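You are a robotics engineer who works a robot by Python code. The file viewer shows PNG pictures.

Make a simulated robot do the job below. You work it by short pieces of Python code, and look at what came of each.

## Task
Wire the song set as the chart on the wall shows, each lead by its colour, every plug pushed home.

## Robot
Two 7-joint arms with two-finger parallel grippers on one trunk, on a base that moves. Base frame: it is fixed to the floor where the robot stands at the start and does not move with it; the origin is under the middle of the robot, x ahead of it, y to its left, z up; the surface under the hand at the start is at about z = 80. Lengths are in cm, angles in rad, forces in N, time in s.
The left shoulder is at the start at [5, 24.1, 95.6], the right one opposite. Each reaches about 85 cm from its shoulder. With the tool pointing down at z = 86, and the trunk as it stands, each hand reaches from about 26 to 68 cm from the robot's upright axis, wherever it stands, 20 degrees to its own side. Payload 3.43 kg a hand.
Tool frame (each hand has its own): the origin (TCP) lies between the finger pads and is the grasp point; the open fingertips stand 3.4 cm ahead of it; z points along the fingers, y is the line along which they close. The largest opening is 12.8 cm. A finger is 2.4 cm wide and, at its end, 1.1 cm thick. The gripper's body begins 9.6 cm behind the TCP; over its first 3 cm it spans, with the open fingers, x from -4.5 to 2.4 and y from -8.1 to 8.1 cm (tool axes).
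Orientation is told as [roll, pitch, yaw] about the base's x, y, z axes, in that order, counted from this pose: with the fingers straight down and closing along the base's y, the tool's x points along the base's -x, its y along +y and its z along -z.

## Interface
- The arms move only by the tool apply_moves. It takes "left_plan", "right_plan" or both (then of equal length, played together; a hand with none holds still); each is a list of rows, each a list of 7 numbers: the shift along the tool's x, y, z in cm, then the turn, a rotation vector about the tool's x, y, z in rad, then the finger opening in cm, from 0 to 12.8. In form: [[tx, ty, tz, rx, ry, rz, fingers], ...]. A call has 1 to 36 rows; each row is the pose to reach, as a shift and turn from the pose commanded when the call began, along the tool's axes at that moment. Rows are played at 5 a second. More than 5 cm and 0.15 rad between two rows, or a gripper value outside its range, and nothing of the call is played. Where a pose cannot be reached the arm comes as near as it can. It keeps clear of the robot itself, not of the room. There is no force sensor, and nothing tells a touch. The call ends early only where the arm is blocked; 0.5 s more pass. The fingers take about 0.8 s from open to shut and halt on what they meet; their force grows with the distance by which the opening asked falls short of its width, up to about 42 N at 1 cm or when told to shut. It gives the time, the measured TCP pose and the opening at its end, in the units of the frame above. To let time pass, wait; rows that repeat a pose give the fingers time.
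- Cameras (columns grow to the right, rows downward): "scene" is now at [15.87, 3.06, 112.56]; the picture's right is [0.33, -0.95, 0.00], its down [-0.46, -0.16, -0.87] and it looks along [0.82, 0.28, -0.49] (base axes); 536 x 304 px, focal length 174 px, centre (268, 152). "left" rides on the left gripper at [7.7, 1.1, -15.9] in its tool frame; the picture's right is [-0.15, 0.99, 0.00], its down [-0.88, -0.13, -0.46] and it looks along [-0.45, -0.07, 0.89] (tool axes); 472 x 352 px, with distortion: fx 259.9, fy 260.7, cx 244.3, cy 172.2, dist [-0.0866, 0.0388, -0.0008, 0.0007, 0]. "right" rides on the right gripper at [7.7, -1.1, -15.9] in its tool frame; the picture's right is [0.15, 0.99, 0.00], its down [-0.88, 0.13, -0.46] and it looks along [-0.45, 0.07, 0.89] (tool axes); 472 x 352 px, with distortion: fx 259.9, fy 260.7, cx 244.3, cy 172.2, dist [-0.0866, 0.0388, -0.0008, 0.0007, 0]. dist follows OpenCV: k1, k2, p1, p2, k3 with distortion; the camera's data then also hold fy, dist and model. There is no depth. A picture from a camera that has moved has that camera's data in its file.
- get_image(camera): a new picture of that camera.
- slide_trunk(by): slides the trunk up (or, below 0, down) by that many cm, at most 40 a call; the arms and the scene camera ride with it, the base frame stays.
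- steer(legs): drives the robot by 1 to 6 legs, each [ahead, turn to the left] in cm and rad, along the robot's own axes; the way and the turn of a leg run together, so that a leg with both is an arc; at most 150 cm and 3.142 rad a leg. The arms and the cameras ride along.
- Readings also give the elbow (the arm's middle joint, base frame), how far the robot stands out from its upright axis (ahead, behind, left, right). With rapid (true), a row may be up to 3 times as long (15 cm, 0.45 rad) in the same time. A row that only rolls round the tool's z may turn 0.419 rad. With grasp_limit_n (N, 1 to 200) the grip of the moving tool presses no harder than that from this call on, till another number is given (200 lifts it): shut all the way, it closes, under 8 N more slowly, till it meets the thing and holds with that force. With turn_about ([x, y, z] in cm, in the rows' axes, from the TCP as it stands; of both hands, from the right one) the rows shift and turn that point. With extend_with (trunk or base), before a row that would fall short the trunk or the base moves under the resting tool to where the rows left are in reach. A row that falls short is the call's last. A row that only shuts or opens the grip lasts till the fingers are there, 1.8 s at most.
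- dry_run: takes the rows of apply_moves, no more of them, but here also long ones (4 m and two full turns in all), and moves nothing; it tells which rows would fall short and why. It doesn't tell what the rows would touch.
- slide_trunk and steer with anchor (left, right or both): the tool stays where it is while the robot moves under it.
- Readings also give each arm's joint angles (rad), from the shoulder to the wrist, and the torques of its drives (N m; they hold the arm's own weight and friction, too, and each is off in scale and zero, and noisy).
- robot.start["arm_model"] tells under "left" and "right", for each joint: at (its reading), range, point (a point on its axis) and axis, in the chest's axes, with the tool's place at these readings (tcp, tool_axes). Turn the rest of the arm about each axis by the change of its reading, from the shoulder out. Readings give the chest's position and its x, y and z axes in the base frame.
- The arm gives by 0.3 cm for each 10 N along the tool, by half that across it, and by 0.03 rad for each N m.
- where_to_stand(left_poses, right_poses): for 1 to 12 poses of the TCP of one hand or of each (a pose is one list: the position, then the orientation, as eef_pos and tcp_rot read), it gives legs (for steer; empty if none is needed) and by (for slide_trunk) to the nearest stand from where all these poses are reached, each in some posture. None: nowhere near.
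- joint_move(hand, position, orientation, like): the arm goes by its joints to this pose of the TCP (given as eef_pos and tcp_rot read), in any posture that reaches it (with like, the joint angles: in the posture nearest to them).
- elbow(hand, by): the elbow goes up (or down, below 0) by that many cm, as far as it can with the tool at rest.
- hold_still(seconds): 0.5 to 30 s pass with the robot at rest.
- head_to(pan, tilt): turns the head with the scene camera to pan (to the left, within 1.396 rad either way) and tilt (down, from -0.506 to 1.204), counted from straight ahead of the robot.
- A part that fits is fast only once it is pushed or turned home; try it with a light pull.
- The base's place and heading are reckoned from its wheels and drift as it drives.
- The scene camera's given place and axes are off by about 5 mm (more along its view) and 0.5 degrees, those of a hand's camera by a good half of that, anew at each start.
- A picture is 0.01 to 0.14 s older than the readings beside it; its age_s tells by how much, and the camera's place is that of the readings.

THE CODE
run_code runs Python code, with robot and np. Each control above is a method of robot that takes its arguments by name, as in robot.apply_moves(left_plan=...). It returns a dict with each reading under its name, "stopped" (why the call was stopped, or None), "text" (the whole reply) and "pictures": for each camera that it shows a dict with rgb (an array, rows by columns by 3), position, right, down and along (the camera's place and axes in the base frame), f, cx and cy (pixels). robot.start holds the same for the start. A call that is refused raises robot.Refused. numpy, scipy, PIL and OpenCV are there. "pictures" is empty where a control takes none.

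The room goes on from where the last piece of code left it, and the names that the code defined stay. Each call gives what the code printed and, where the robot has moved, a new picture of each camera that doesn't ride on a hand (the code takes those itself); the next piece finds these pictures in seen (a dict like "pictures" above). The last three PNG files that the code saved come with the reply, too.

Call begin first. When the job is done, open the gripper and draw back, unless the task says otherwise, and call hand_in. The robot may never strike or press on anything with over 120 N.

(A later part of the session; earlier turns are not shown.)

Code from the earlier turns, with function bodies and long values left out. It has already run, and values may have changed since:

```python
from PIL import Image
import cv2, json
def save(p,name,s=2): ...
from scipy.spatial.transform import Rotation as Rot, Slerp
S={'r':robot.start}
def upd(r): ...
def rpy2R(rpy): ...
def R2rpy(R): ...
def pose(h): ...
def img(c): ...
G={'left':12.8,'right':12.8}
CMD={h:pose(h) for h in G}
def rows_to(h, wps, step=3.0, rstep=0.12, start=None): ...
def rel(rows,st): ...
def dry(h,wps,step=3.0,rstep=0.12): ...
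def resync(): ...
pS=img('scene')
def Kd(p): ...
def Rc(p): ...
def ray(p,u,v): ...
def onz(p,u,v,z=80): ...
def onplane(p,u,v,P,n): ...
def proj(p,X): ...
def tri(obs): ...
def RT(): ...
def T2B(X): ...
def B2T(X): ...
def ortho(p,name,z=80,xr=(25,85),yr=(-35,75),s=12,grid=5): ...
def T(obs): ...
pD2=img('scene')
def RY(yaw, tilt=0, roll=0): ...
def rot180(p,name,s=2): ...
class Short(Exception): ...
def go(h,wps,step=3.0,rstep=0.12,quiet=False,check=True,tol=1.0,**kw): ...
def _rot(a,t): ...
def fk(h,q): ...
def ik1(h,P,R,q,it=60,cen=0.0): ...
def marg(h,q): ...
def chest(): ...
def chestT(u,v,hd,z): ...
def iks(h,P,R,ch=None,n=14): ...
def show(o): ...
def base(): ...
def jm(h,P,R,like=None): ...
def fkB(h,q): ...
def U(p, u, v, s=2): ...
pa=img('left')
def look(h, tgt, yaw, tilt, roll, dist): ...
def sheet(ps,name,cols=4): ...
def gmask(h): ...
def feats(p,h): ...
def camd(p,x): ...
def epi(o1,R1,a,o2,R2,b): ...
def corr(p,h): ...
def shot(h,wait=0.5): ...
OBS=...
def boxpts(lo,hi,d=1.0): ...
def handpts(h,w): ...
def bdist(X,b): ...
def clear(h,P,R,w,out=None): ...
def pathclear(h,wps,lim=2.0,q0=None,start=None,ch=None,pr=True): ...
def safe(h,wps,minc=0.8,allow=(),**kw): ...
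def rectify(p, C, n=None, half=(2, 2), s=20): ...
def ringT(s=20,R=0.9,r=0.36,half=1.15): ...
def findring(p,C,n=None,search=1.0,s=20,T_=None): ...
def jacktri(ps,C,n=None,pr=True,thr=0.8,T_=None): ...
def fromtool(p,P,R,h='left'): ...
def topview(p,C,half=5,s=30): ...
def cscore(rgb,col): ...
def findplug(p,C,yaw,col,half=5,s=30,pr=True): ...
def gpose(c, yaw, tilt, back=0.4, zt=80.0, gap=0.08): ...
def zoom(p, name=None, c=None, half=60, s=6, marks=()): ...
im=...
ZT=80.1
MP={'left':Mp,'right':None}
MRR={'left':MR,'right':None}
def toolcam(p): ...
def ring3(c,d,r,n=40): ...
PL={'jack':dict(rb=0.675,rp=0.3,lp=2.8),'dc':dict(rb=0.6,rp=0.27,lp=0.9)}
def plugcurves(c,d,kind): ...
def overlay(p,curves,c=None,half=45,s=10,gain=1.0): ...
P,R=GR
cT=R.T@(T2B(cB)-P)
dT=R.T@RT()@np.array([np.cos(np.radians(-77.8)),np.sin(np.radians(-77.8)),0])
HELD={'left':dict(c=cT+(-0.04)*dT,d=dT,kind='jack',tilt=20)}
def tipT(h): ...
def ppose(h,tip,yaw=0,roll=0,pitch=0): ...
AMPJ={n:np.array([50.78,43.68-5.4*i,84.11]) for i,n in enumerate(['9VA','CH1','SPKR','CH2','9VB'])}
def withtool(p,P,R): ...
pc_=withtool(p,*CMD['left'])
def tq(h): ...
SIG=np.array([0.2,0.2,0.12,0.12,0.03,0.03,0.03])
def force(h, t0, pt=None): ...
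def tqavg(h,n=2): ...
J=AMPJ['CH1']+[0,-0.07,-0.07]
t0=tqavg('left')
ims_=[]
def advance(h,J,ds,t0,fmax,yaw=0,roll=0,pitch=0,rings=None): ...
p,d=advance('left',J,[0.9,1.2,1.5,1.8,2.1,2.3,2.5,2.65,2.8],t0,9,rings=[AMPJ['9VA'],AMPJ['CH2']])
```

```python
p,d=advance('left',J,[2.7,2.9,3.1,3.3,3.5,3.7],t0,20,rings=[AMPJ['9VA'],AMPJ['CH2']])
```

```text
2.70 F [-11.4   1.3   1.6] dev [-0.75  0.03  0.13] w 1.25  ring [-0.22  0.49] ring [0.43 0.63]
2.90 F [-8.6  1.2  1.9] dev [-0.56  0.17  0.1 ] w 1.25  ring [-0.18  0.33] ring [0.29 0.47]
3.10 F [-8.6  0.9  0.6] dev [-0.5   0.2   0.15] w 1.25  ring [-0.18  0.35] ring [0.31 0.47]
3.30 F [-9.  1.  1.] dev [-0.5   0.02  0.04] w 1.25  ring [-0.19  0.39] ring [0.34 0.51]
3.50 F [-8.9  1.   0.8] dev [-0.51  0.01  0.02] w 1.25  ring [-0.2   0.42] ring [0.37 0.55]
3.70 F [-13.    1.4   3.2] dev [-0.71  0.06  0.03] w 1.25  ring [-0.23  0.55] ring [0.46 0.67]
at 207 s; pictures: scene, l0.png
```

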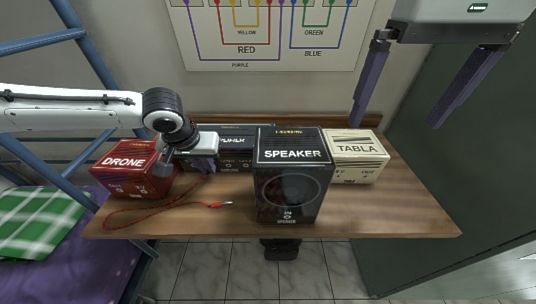

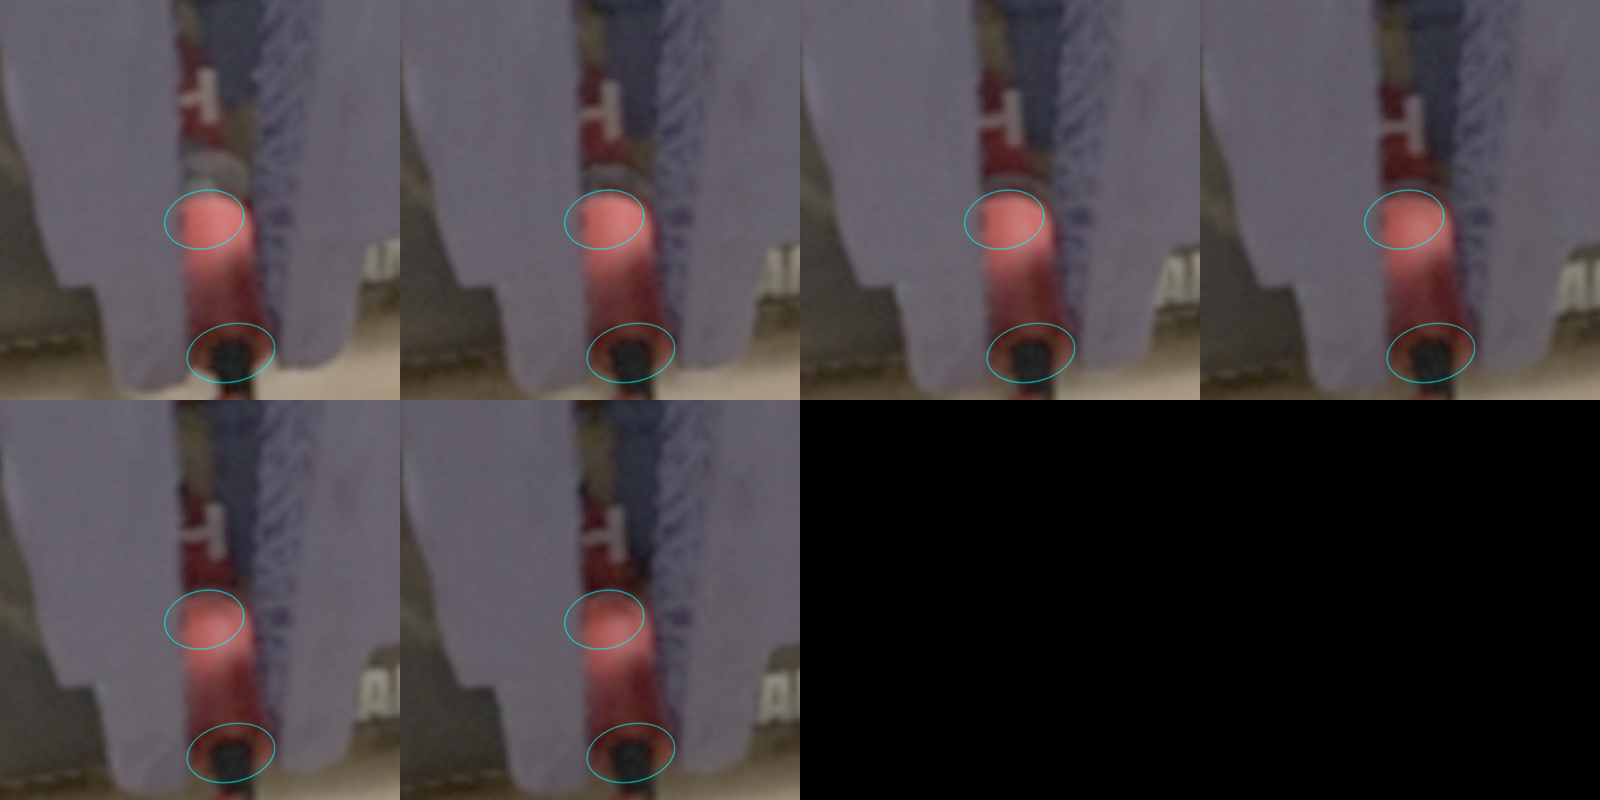

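```python
p,d=advance('left',J,[3.9,4.05],t0,19,rings=[AMPJ['9VA'],AMPJ['CH2']])
go('left',[ppose('left',J+[3.15,0,0])],quiet=True); upd(robot.hold_still(seconds=0.5)); print(force('left',t0))
P,R=CMD['left']
go('left',[(P,R,2.8),(P,R,2.8),(P,R,2.8)],quiet=True)
go('left',[(P-R[:,2]*5,R,2.8)],step=1.5); pa1=shot('left')
safe('left',[(T2B([46,38.5,100]),RY(0,20),2.8),(T2B([48.5,36,100]),RY(-90,0),8)]); pa2=shot('left')
im,X=topview(pa2,J+[-1.5,0,0],4,60); im=np.clip(255*(im/255.)**(1/1.6),0,255).astype(np.uint8)
for n in ['9VA','SPKR','CH2','9VB']: jacktri([pa1,pa2],AMPJ[n])
Image.fromarray(np.hstack([im[:480,:480],zoom(pa1,c=proj(pa1,T2B(J))[0],half=40,s=6)])).save('l1.png'); rot180(pa2,'l2.png')
```

```text
3.90 F [-17.    1.5   3.5] dev [-0.9   0.05  0.04] w 1.25  ring [-0.27  0.73] ring [0.62 0.87]
Traceback (most recent call last):
  File "code42", line 2, in <module>
    p,d=advance('left',J,[3.9,4.05],t0,19,rings=[AMPJ['9VA'],AMPJ['CH2']])
        ~~~~~~~^^^^^^^^^^^^^^^^^^^^^^^^^^^^^^^^^^^^^^^^^^^^^^^^^^^^^^^^^^^
  File "code40", line 5, in advance
    go(h,[ppose(h,J+d*a,yaw,roll,pitch)],quiet=True); p=shot(h); F=force(h,t0)
    ~~^^^^^^^^^^^^^^^^^^^^^^^^^^^^^^^^^^^^^^^^^^^^^^
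  File "code10", line 16, in go
    CMD[h]=(p,R); raise Short(f"{r['stopped']} err {e:.2f} {er:.3f} "+r['text'][-500:])
                  ^^^^^^^^^^^^^^^^^^^^^^^^^^^^^^^^^^^^^^^^^^^^^^^^^^^^^^^^^^^^^^^^^^^^^
Short: None err 1.04 0.016 les: [2.327, 0.737, -1.838, 1.665, 2.142, -1.775, 0.911]
right_joint torques: [11.72, -3.3, 5.07, -2.33, 0.06, 0.0, -0.1]
right_elbow: [16.58, -27.01, 126.66]
left joints allow a turn about the tool's z of: [4.189, -1.745]
trunk travel left (down, up): [-27.7, 12.4]
robot x, y, heading: [1.29, 20.14, -0.166]
stands out: [52.5, 28.0, 50.7, 50.4]
chest position: [0.76, 19.56, 110.43]
chest axes: [[0.9865, -0.1637, 0.002], [0.1637, 0.9865, 0.0], [-0.002, 0.0003, 1.0]]
head pan, tilt: [0.002, 0.749]
at 208 s; pictures: scene
```

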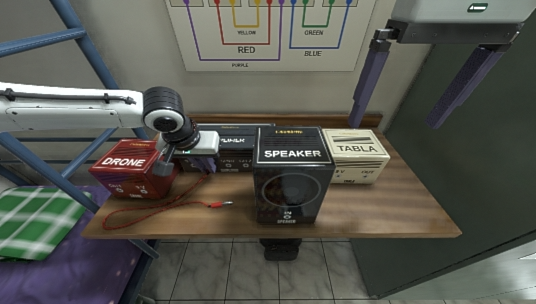

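```python
CMD['left']=ppose('left',J+[4.05,0,0])
upd(robot.hold_still(seconds=0.5)); print(force('left',t0),np.round((pose('left')[0]-CMD['left'][0])@RT(),2))
def go(h,wps,step=3.0,rstep=0.12,quiet=False,check=True,tol=2.0,**kw):
    rows=rows_to(h,wps,step,rstep)
    for i in range(0,len(rows),36):
        ch=rows[i:i+36]
        if check:
            d=robot.dry_run(**{h+'_plan':rel(ch,CMD[h])})
            if 'every row is in reach' not in d['text']: raise Short('dry: '+d['text'][:500])
        r=upd(robot.apply_moves(**{h+'_plan':rel(ch,CMD[h])},**kw))
        G[h]=ch[-1][2]
        p,R=pose(h)
        e=np.linalg.norm(p-ch[-1][0]); er=np.linalg.norm(Rot.from_matrix(R.T@ch[-1][1]).as_rotvec())
        if r['stopped'] or 'out of reach' in r['text']:
            CMD[h]=(p,R); raise Short(f"{r['stopped']} err {e:.2f} {er:.3f} "+r['text'][-700:])
        CMD[h]=(ch[-1][0],ch[-1][1])
        if e>tol or er>0.08: raise Short(f'large deviation {e:.2f} {er:.3f} (command kept)')
    if not quiet: print(h,'at T',np.round(B2T(p),2),'w',r[h+'_gripper_width'],'err',np.round((p-ch[-1][0])@RT(),2),round(er,3),'q',np.round(r[h+'_joint angles'],2),'elb',np.round(B2T(r[h+'_elbow'])),'t',r['clock'])
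    return r
go('left',[ppose('left',J+[3.15,0,0])]); upd(robot.hold_still(seconds=0.5)); print(force('left',t0))
P,R=CMD['left']
go('left',[(P,R,2.8),(P,R,2.8),(P,R,2.8)])
go('left',[(P-R[:,2]*5,R,2.8)],step=1.5); pa1=shot('left')
safe('left',[(T2B([46,38.5,100]),RY(0,20),2.8),(T2B([48.5,36,100]),RY(-90,0),8)]); pa2=shot('left')
im,X=topview(pa2,J+[-1.5,0,0],4,60); im=np.clip(255*(im/255.)**(1/1.6),0,255).astype(np.uint8)
for n in ['9VA','SPKR','CH2','9VB']: jacktri([pa1,pa2],AMPJ[n])
Image.fromarray(np.hstack([im[:480,:480],zoom(pa1,c=proj(pa1,T2B(J))[0],half=40,s=6)])).save('l1.png'); rot180(pa2,'l2.png')
```

```text
[-17.93189766   1.51928429   2.17298579] [-1.03  0.04  0.05]
left at T [48.01 38.26 87.  ] w 1.25 err [-0.18  0.05 -0.01] 0.005 q [ 1.87  0.76 -1.98  1.95  1.37 -1.18  1.24] elb [ 26.  63. 117.] t 209.1
[-0.59580539  0.32398753 -1.86409015]
left at T [48.01 38.26 87.  ] w 2.84 err [-0.18  0.05 -0.01] 0.003 q [ 1.87  0.76 -1.98  1.95  1.36 -1.18  1.24] elb [ 26.  63. 117.] t 210.8
left at T [46.32 38.37 91.58] w 2.84 err [-0.16  0.16 -0.12] 0.002 q [ 1.96  0.8  -1.93  2.01  1.46 -1.26  1.23] elb [ 24.  65. 119.] t 212.0
left at T [48.32 36.01 99.93] w 8.0 err [-0.18  0.01 -0.07] 0.006 q [ 1.95  0.55 -1.72  1.47  1.88 -1.66 -0.67] elb [ 28.  58. 121.] t 216.4
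few [0.99, 0]
few [0.97, 0]
few [0.98, 0]
few [0.97, 0]
at 217 s; pictures: scene, l1.png, l2.png
```

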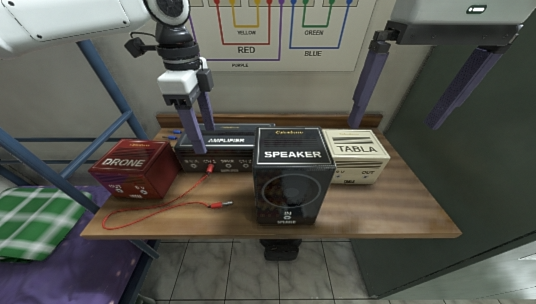

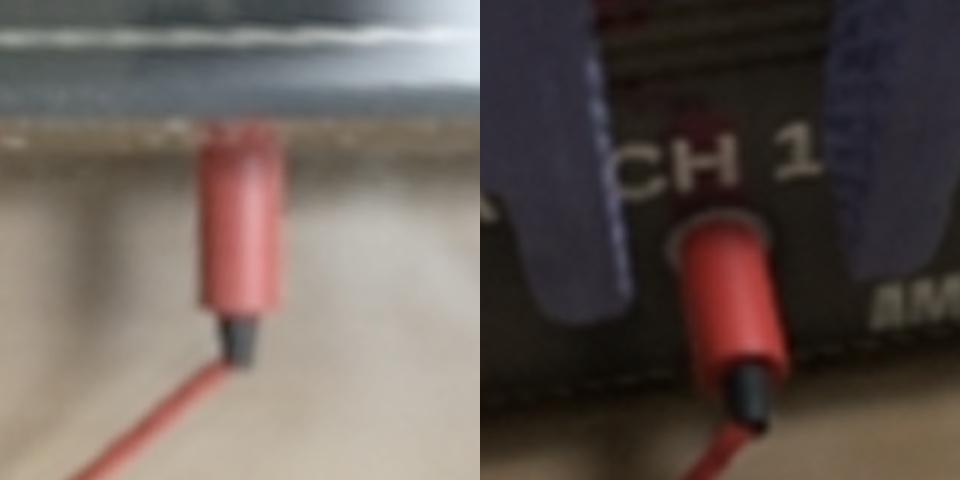

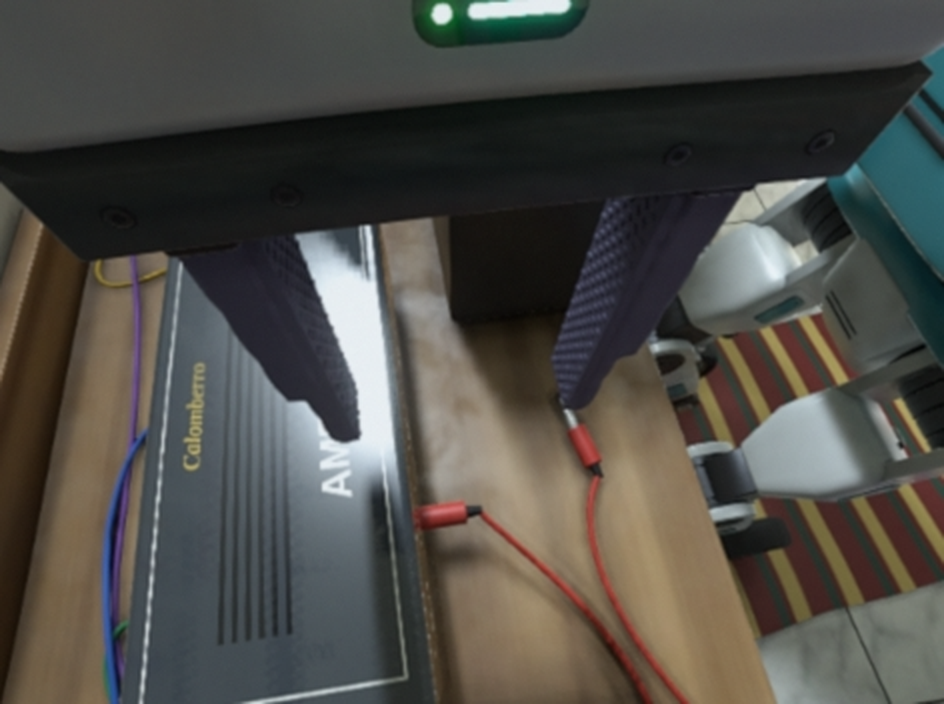

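```python
DV=[]
for P,R in [(T2B([38,50,101]),RY(0,20,0)),(T2B([35,57.5,95]),RY(0,28,0)),(T2B([34,55,93]),RY(25,22,10)),(T2B([35,60,96]),RY(-30,20,-8)),(T2B([36,58,99]),RY(0,8,0))]:
    try: safe('left',[(P,R,12.8)]); DV.append(shot('left'))
    except Short as e: print(e)
Image.fromarray(np.vstack([rectify(p,[40.8,58,85],half=(10,4),s=30)[0] for p in DV])).save('l0.png'); rot180(DV[1],'l1.png')
```

```text
left at T [ 37.9   49.94 101.15] w 12.82 err [-0.1  -0.06  0.15] 0.003 q [ 2.17  1.29 -1.75  2.23  1.66 -1.58  0.94] elb [ 12.  73. 116.] t 220.1
left at T [34.99 57.55 94.9 ] w 12.82 err [-0.01  0.05 -0.1 ] 0.004 q [ 2.09  1.74 -1.82  2.4   1.41 -1.43  0.67] elb [ -0.  74. 108.] t 221.8
left at T [33.89 55.12 92.94] w 12.82 err [-0.11  0.12 -0.06] 0.005 q [ 2.08  1.32 -1.95  2.42  1.34 -1.7   1.45] elb [ 11.  73. 114.] t 223.6
too near {'finger-drone': 0.7}
left at T [36.02 58.02 99.02] w 12.82 err [0.02 0.02 0.02] 0.005 q [ 2.16  1.42 -1.8   2.04  1.73 -1.73  0.62] elb [  9.  74. 114.] t 225.5
at 226 s; pictures: scene, l0.png, l1.png
```

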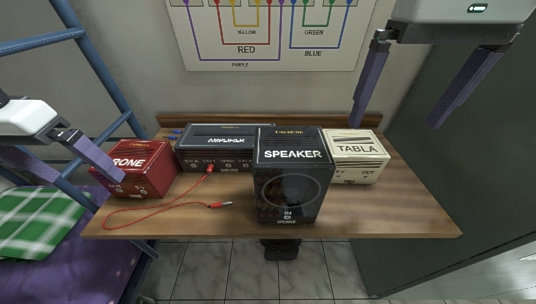

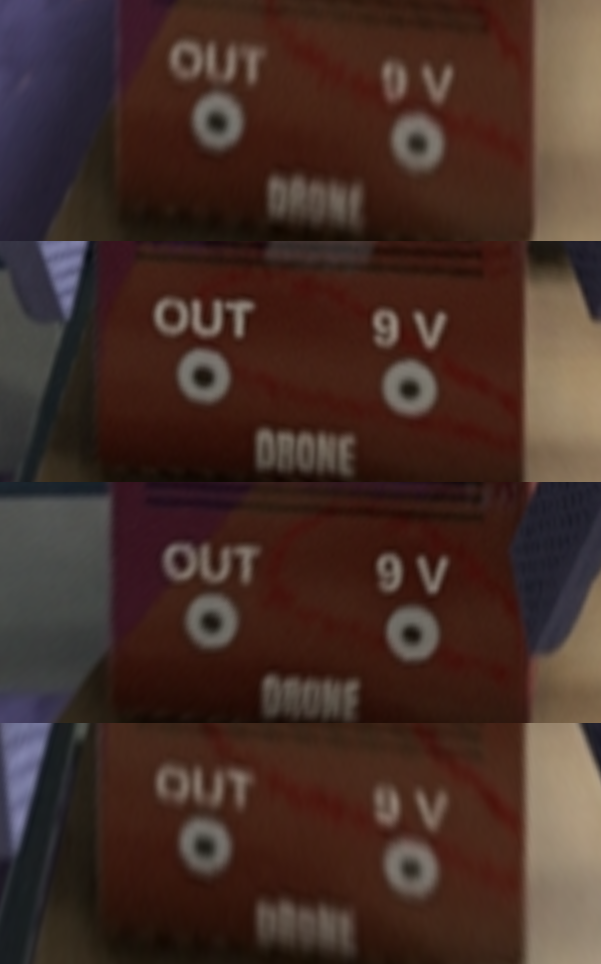

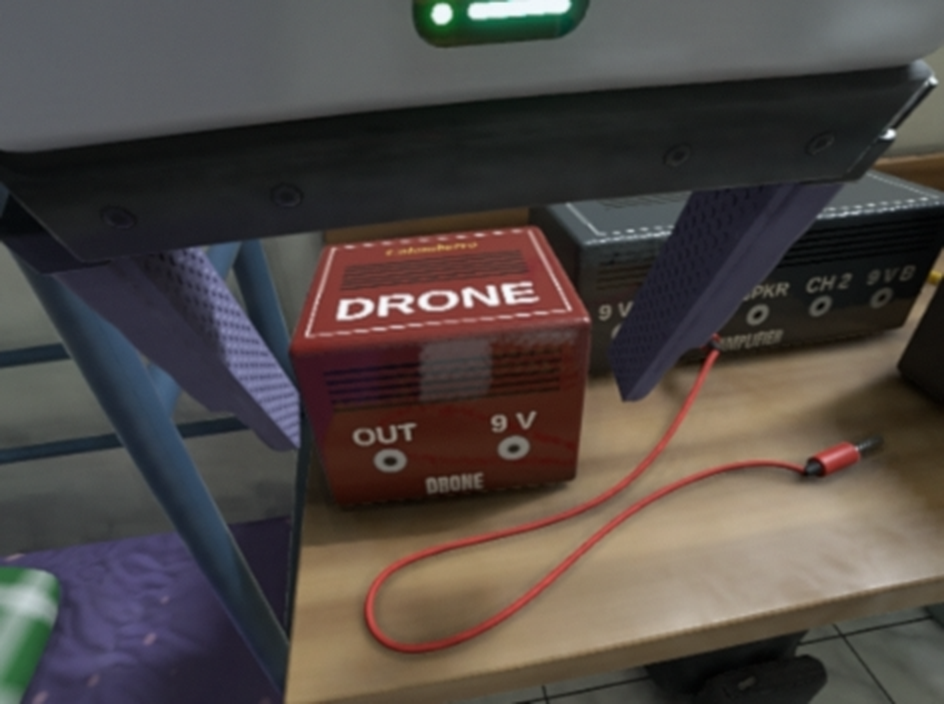

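```python
a=jacktri(DV,[41.2,61.4,84.2]); b=jacktri(DV,[40.8,54.4,84.1])
yd=np.degrees(np.arctan2(-(a[0]-b[0]),a[1]-b[1])); print('yaw',yd,np.linalg.norm(a-b))
a=jacktri(DV,a,yd); b=jacktri(DV,b,yd); yd=np.degrees(np.arctan2(-(a[0]-b[0]),a[1]-b[1])); print('yaw',yd,np.linalg.norm(a-b))
DRJ={'OUT':a,'9V':b}
Image.fromarray(np.vstack([rectify(p,(a+b)/2,yd,half=(8,3),s=40)[0] for p in DV])).save('l0.png')
ims_=[]
for p in [DV[1],DV[2],DV[3],pa]:
    im=p['rgb'].copy()
    for (u,v) in [(45.5,82.9)]:
        uv=proj(p,T2B([[u,v,z] for z in np.linspace(30,120,30)])); 
        for q in uv:
            if abs(q).max()<1000: cv2.circle(im,(int(q[0]),int(q[1])),2,(255,255,0),-1)
    ims_.append(im[::-1,::-1])
Image.fromarray(np.vstack([np.hstack(ims_[:2]),np.hstack(ims_[2:])])).save('l1.png')
```

```text
[41.42 61.26 83.81] [0.11, 0.07, 0.1, 0.02] [0.96, 0.98, 0.98, 0.95]
[41.03 54.25 83.79] [0.11, 0.08, 0.09, 0.03] [0.95, 0.98, 0.98, 0.95]
yaw -3.159918172963523 7.017328016273751
[41.42 61.26 83.81] [0.11, 0.07, 0.1, 0.02] [0.95, 0.98, 0.98, 0.96]
[41.03 54.25 83.79] [0.11, 0.08, 0.09, 0.03] [0.96, 0.98, 0.98, 0.96]
yaw -3.1594803384160595 7.017317668872392
at 226 s; pictures: l0.png, l1.png
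```

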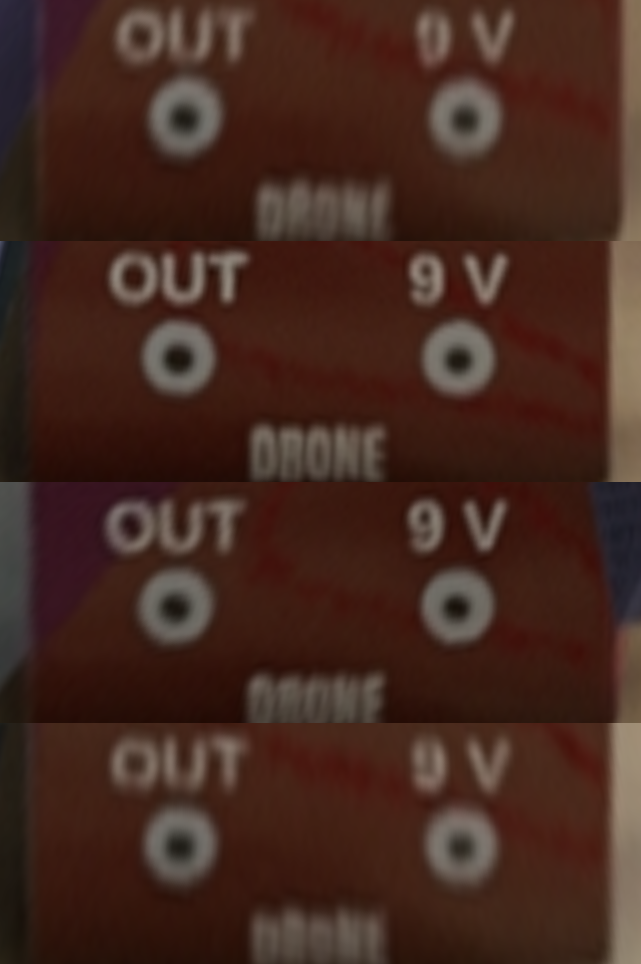

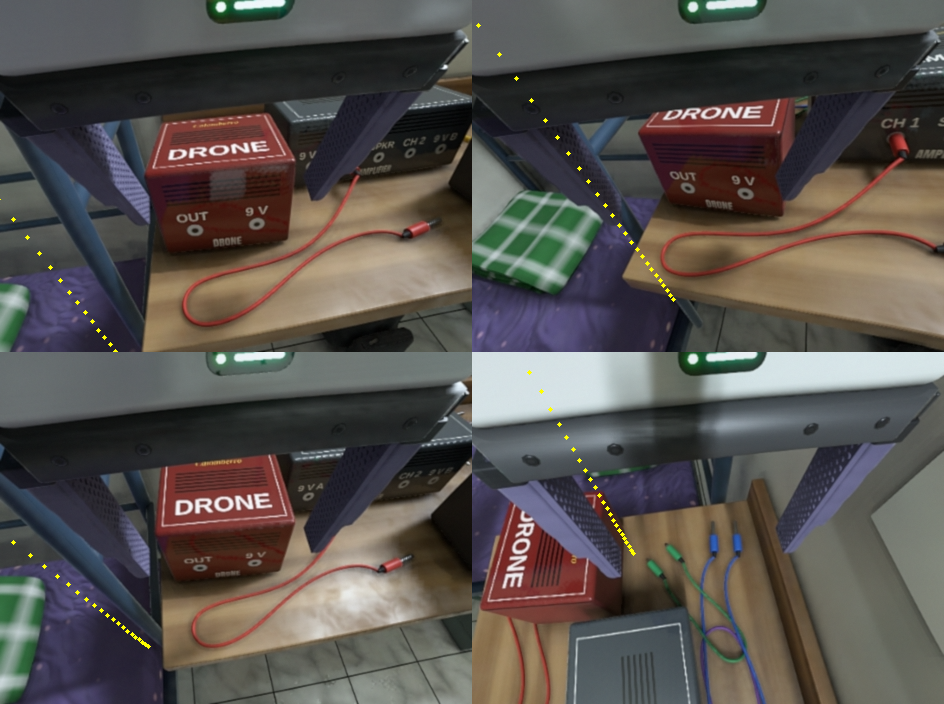

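```python
def vline(obs):
    A=np.zeros((2,2));b=np.zeros(2)
    for p,u,v in obs:
        o,d=ray(p,u,v); d=d[:2]/np.linalg.norm(d[:2]); M=np.eye(2)-np.outer(d,d); A+=M;b+=M@o[:2]
    X=np.linalg.solve(A,b); return B2T([X[0],X[1],0])
print(vline([U(DV[1],70,230,1),U(DV[1],120,305,1),U(DV[2],150,222,1),U(DV[3],62,150,1),U(DV[3],120,225,1)]))
upd(robot.head_to(pan=0.75,tilt=0.3)); go('left',[(T2B([36,42,104]),RY(0,8,0))]); ps=img('scene'); save(ps,'s.png',2)
print(vline([U(DV[1],70,230,1),(pS,135/3,475/3)]), vline([U(DV[1],70,230,1),(pD2,672/3,520/3)]))
```

```text
[37.12784641 69.50058852  0.        ]
left at T [ 35.83  42.18 104.12] w 12.82 err [-0.17  0.18  0.12] 0.003 q [ 2.22  0.96 -1.73  2.08  1.95 -1.66  1.11] elb [ 18.  68. 122.] t 229.2
[40.62635588 73.71311721  0.        ] [41.40689771 74.28499453  0.        ]
at 229 s; pictures: scene, s.png
```

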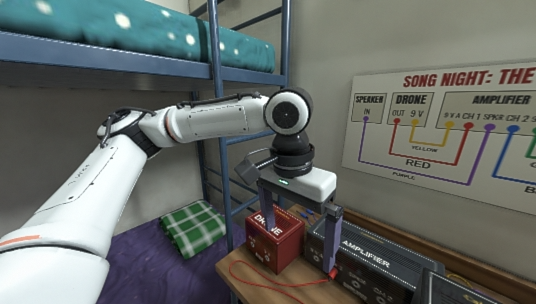

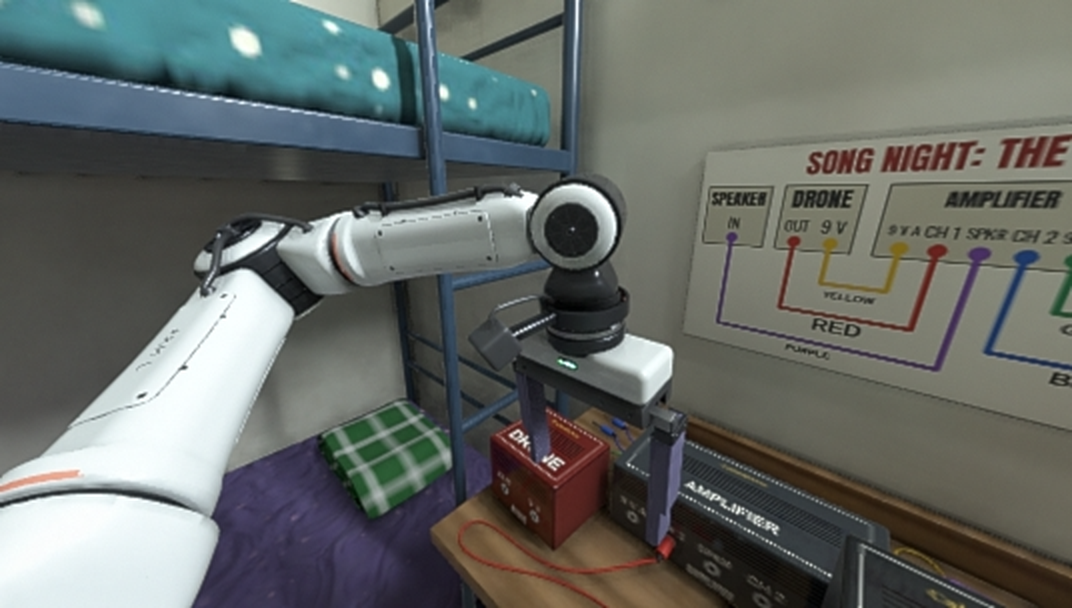

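```python
print(vline([U(DV[1],70,230,1),U(DV[1],120,305,1),(ps,455/2,400/2),(ps,440/2,150/2),(pS,135/3,475/3),(pD2,672/3,520/3)]))
print('bunk edge',B2T(onplane(ps,200/2,150/2,T2B([0,74,0]),RT()[:,1])),B2T(onplane(ps,400/2,155/2,T2B([0,74,0]),RT()[:,1])))
OBS['ladder']=[[38.5,71,0],[81,75.5,200]]; OBS['bunk']=[[-130,73,128],[81,180,160]]
OBS['amp']=[[50.7,17.8,80],[63.3,48.3,92.0]]; OBS['drone']=[[40.7,50.2,80],[53.8,65.5,92.3]]; OBS['table'][1][2]=80.1; OBS['speaker']=[[33.3,7.5,80],[45.8,23.0,102.5]]
upd(robot.head_to(pan=0.0,tilt=0.75))
c,y,im=findplug(pa2,[39,34.5,80.78],-80,'red')
P,R=gpose(c,y,20,zt=ZT,gap=0.04)
safe('left',[(P+[0,0,12],R,3.0),(P+[0,0,2.5],R,3.0)]); pg=shot('left'); c2,y2,im2=findplug(withtool(pg,*CMD['left']),c,y,'red')
def dirv(y): return np.array([np.cos(np.radians(y)),np.sin(np.radians(y)),0])
Image.fromarray(np.hstack([overlay(withtool(pg,*CMD['left']),plugcurves(T2B(cc),RT()@dirv(yy),'jack'),gain=1.6,half=40) for cc,yy in[(c,y),(c2-0.2*dirv(y2),y2)]])).save('l0.png')
```

```text
[41.3439986  73.63440946  0.        ]
bunk edge [ 16.46434839  74.         133.73401138] [ 36.5272073  74.        134.8095533]
red centre [39.03 34.5 ] yaw -77.7 L 3.08 W 1.49
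left at T [38.54 36.01 86.1 ] w 2.97 err [-0.17  0.06 -0.15] 0.008 q [ 1.69  1.01 -1.78  2.09  1.68 -1.12 -0.32] elb [ 21.  69. 112.] t 234.3
red centre [39.3  34.07] yaw -77.6 L 3.32 W 1.40
at 235 s; pictures: scene, l0.png
```

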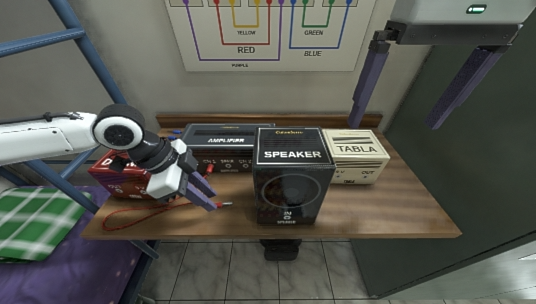

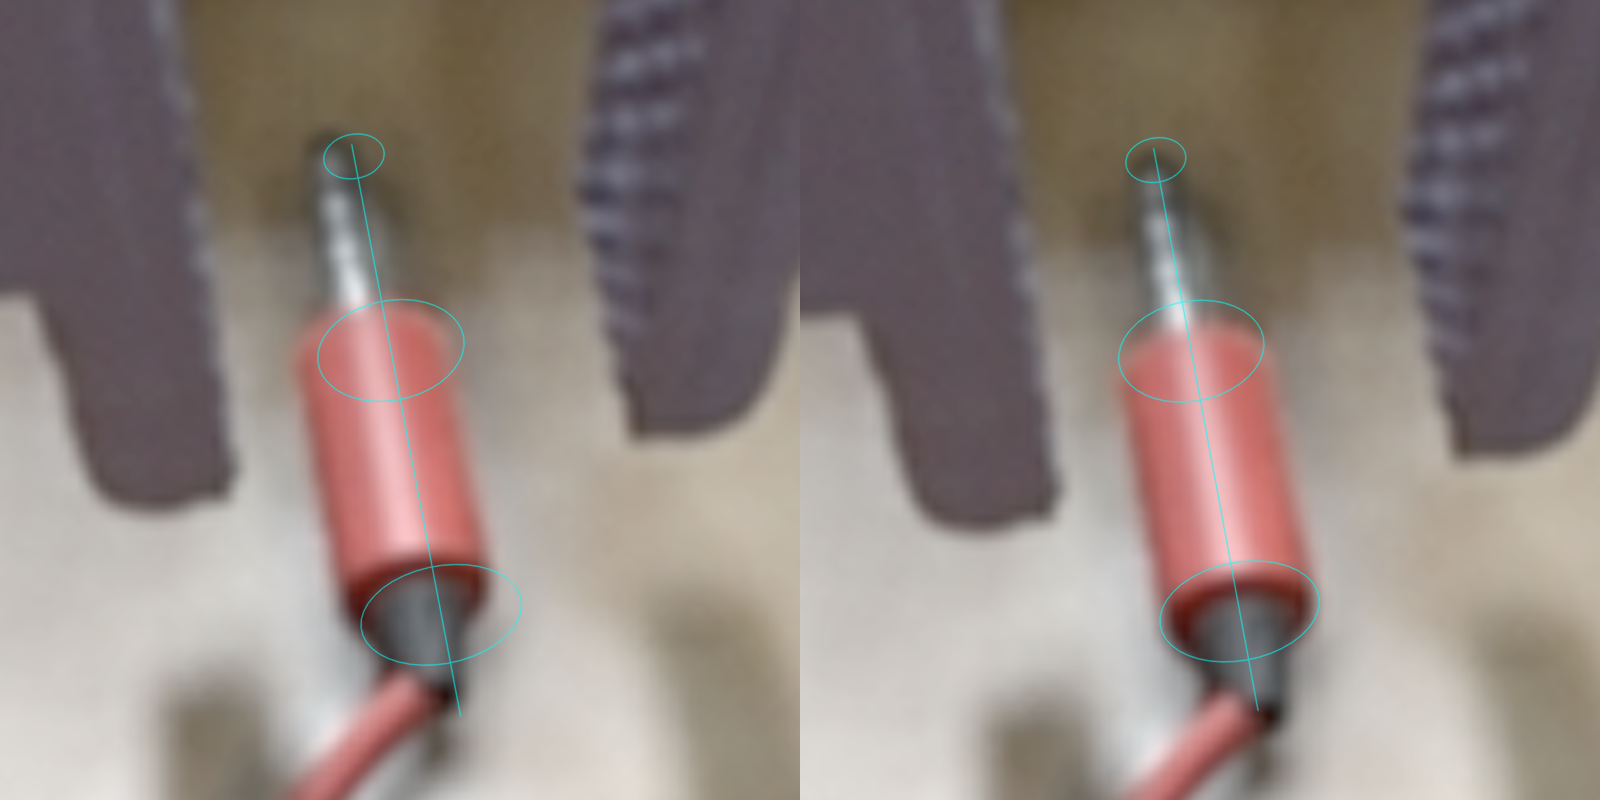

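```python
def grasp(h,c,yaw,kind,tilt=20,zt=None,w=3.0,lift=4,back=0.4,gap=0.04):
    zt=ZT if zt is None else zt
    c=np.array([c[0],c[1],zt+PL[kind]['rb']]); P,R=gpose(c,yaw,tilt,back=back,zt=zt,gap=gap)
    go(h,[(P+[0,0,1.0],R,w)],step=1.5,quiet=True); t0=tqavg(h,1)
    go(h,[(P,R,w)],step=0.5,quiet=True); pre=shot(h); print('F at table',np.round(force(h,t0,[0,0,3.4]),1))
    wc=2*PL[kind]['rb']+0.55
    go(h,[(P,R,wc),(P,R,wc)],quiet=True); go(h,[(P,R,0.0)]*3,grasp_limit_n=40,quiet=True); upd(robot.hold_still(seconds=0.5))
    go(h,[(P+[0,0,lift],R,0.0)],step=1.0); p=shot(h)
    HELD[h]=dict(c=R.T@(T2B(c)-P),d=R.T@RT()@dirv(yaw),kind=kind,tilt=tilt)
    H=HELD[h]; Image.fromarray(np.hstack([overlay(toolcam(q),plugcurves(H['c'],H['d'],kind),gain=1.6,half=42) for q in (pre,p)])).save('l0.png')
    return pre,p
pre2,pg2=grasp('left',c2-0.33*dirv(y2),y2,'jack')
```

```text
F at table [ 0.4 -0.3 -0.9]
left at T [38.72 35.78 87.77] w 1.23 err [-0.19 -0.05  0.02] 0.008 q [ 1.74  1.   -1.79  2.08  1.72 -1.13 -0.32] elb [ 21.  69. 113.] t 241.1
at 242 s; pictures: scene, l0.png
```

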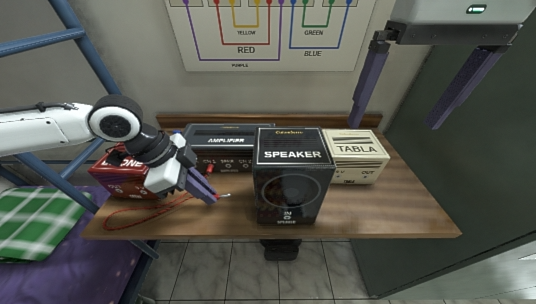

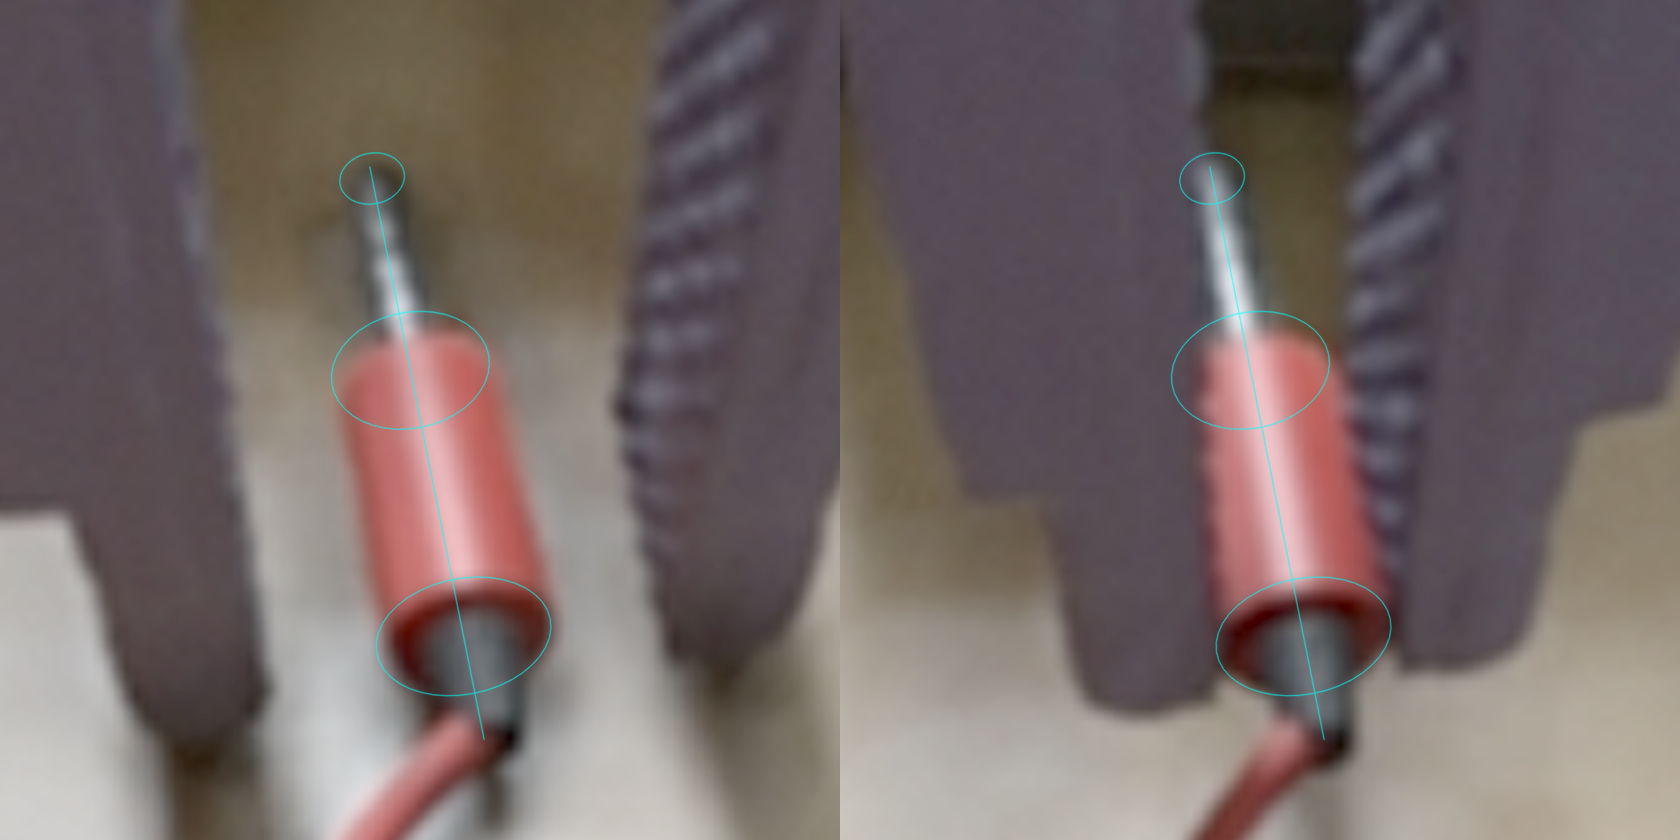

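```python
HELD['left']['c']=HELD['left']['c']-0.12*HELD['left']['d']
J=DRJ['OUT']; yw=-3.2; a=dirv(yw)
safe('left',[ppose('left',[40,40,88],-40),ppose('left',J-2.5*a+[0,-4,2],yw),ppose('left',J-2*a,yw),ppose('left',J-0.6*a,yw)],step=2)
def aim(h,J,yaw,others=(),name='l0.png'):
    p=shot(h); pc=withtool(p,*CMD[h]); H=HELD[h]
    for X in [J]+list(others):
        f,s=findring(pc,X,yaw); print('ring',None if f is None else np.round(f-X,3),round(s,2))
    n=RT()@dirv(yaw); cur=[ring3(T2B(J),n,0.9),ring3(T2B(J),n,0.36)]
    cc=proj(pc,T2B(J))[0]+[0,-8]
    A=overlay(pc,cur,c=cc,half=30,s=12,gain=1.7); B=overlay(toolcam(p),plugcurves(H['c'],H['d'],H['kind']),c=cc,half=30,s=12,gain=1.7)
    Image.fromarray(np.hstack([A,B])).save(name); rot180(p,'l1.png',2); return p
p=aim('left',J,yw,[DRJ['9V']])
```

```text
left at T [35.21 61.58 86.61] w 1.23 err [ 0.04 -0.03 -0.17] 0.006 q [ 1.73  1.74 -1.76  2.23  1.37 -1.24  0.47] elb [ -0.  75. 110.] t 245.6
ring [-0.003 -0.05   0.145] 0.59
ring [-0.001 -0.014  0.138] 0.99
at 246 s; pictures: scene, l0.png, l1.png
```

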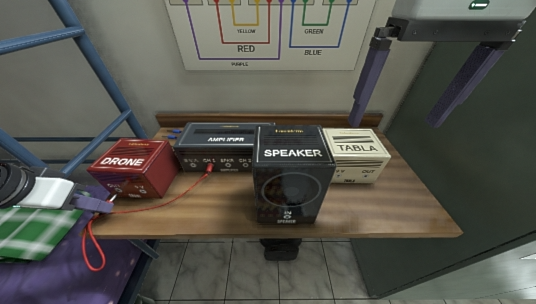

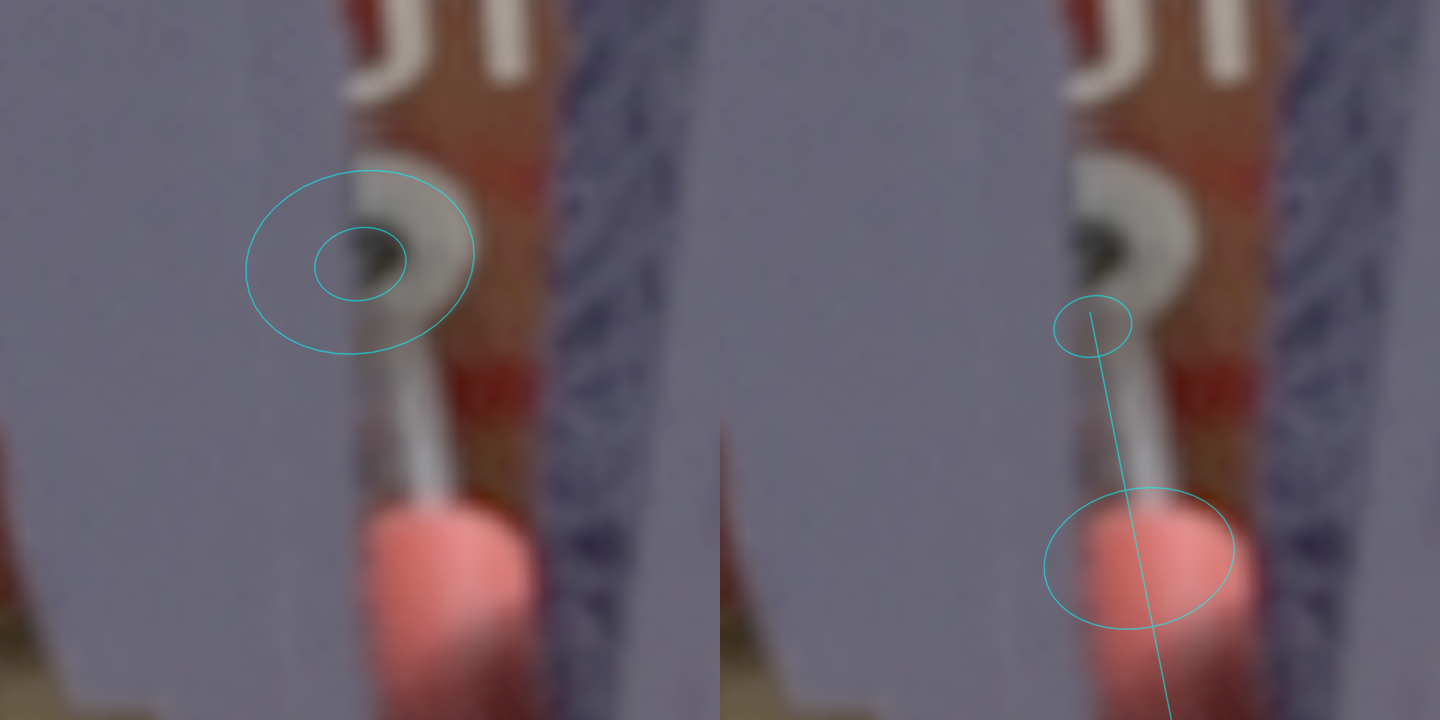

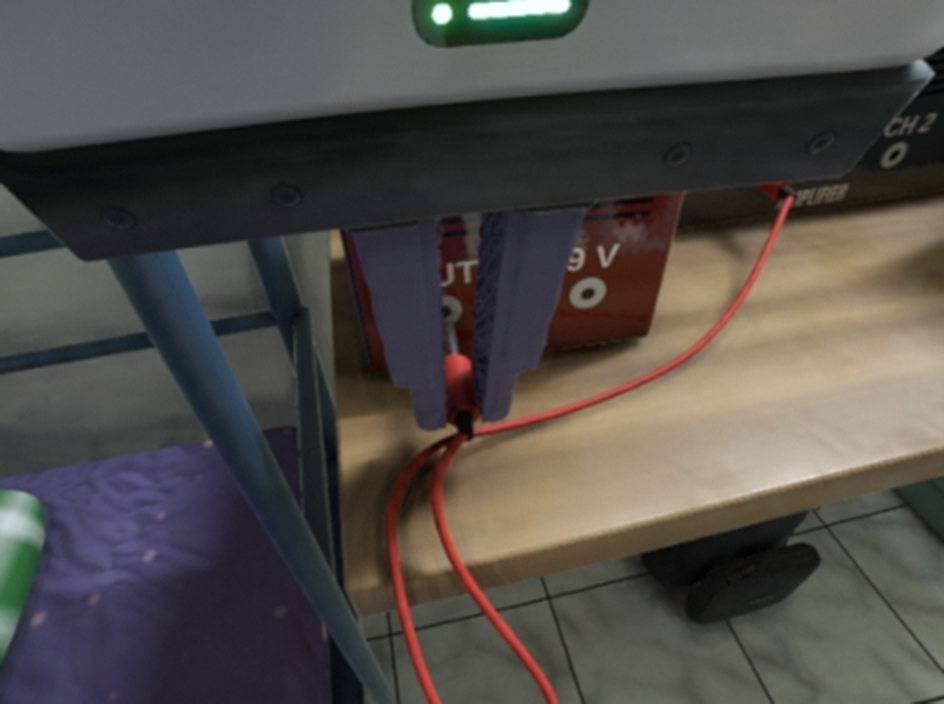

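```python
J=DRJ['OUT']+[0,0.0,0.13]
go('left',[ppose('left',J-0.3*a,yw)],quiet=True); t0=tqavg('left')
p,d=advance('left',J,[0,0.25,0.5,0.8,1.2,1.6,2.0,2.3],t0,7.5,yaw=yw,rings=[DRJ['9V']+[0,0,0.13]])
```

```text
0.00 F [ 0.2 -0.1 -0.3] dev [-0.01  0.08 -0.  ] w 1.23  ring [-0.01  0.04]
0.25 F [ 0.3  0.  -0.3] dev [-0.14 -0.02 -0.  ] w 1.23  ring [-0.01 -0.04]
0.50 F [-0.2 -0.2  1.2] dev [-0.2   0.12  0.09] w 1.23  ring [ 0.01 -0.04]
0.80 F [-1.4  1.1  2.2] dev [-0.28  0.01  0.01] w 1.23  ring [0.04 0.  ]
1.20 F [-3.3  0.5  2.6] dev [-0.28  0.05  0.07] w 1.23  ring [0.07 0.05]
1.60 F [-2.7 -0.2  2. ] dev [-0.3   0.11  0.16] w 1.23  ring [0.08 0.07]
2.00 F [-6.4  0.4  3.1] dev [-0.25  0.04  0.14] w 1.23  ring [0.13 0.14]
2.30 F [-10.1   0.6   5. ] dev [-0.62 -0.03  0.11] w 1.23  ring [0.22 0.32]
at 256 s; pictures: scene, l0.png
```

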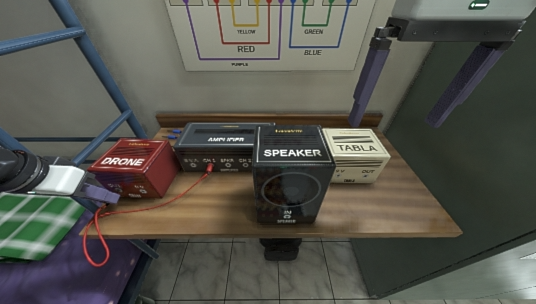

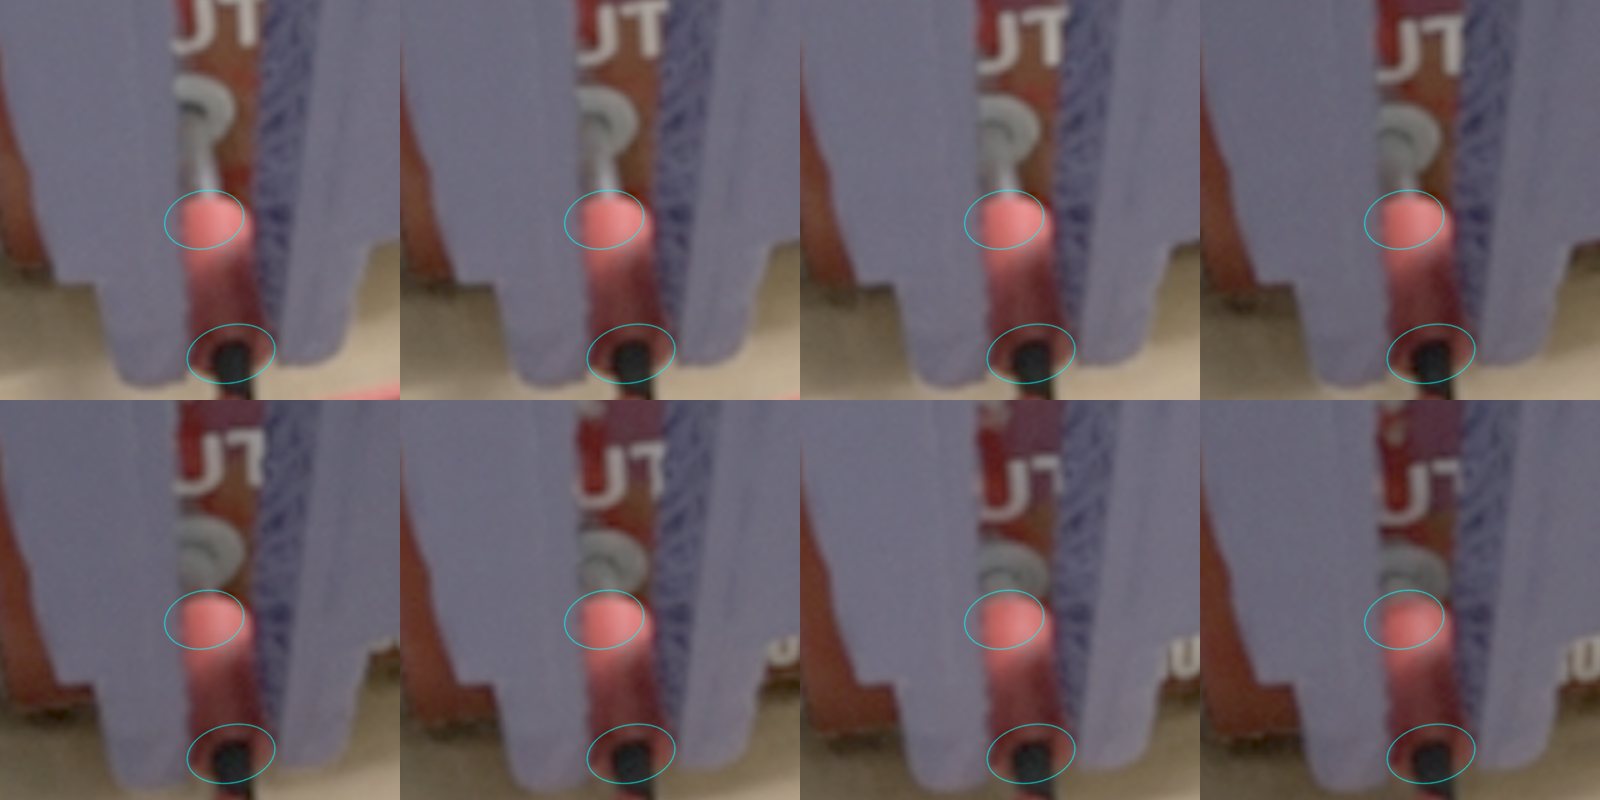

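```python
J=J+[0,0,0.06]
p,d=advance('left',J,[2.5,2.7,2.9,3.1,3.3,3.5,3.7],t0,15.5,yaw=yw,rings=[DRJ['9V']+[0,0,0.13]])
```

```text
2.50 F [-11.   -0.    2.9] dev [-0.7   0.08 -0.02] w 1.23  ring [0.31 0.51]
2.70 F [-8.4 -0.1  2.9] dev [-0.53 -0.    0.07] w 1.23  ring [0.24 0.38]
2.90 F [-8.3  1.5  1.7] dev [-0.52 -0.02  0.07] w 1.23  ring [0.26 0.41]
3.10 F [-8.6  1.8  2.9] dev [-0.46  0.05 -0.01] w 1.23  ring [0.22 0.35]
3.30 F [-8.4  0.2  1.4] dev [-0.54  0.09  0.05] w 1.23  ring [0.25 0.39]
3.50 F [-11.8   1.5   3.4] dev [-0.61  0.09  0.06] w 1.23  ring [0.33 0.53]
3.70 F [-14.8   0.4   3.2] dev [-0.79  0.12  0.09] w 1.23  ring [0.43 0.71]
at 263 s; pictures: scene, l0.png
```

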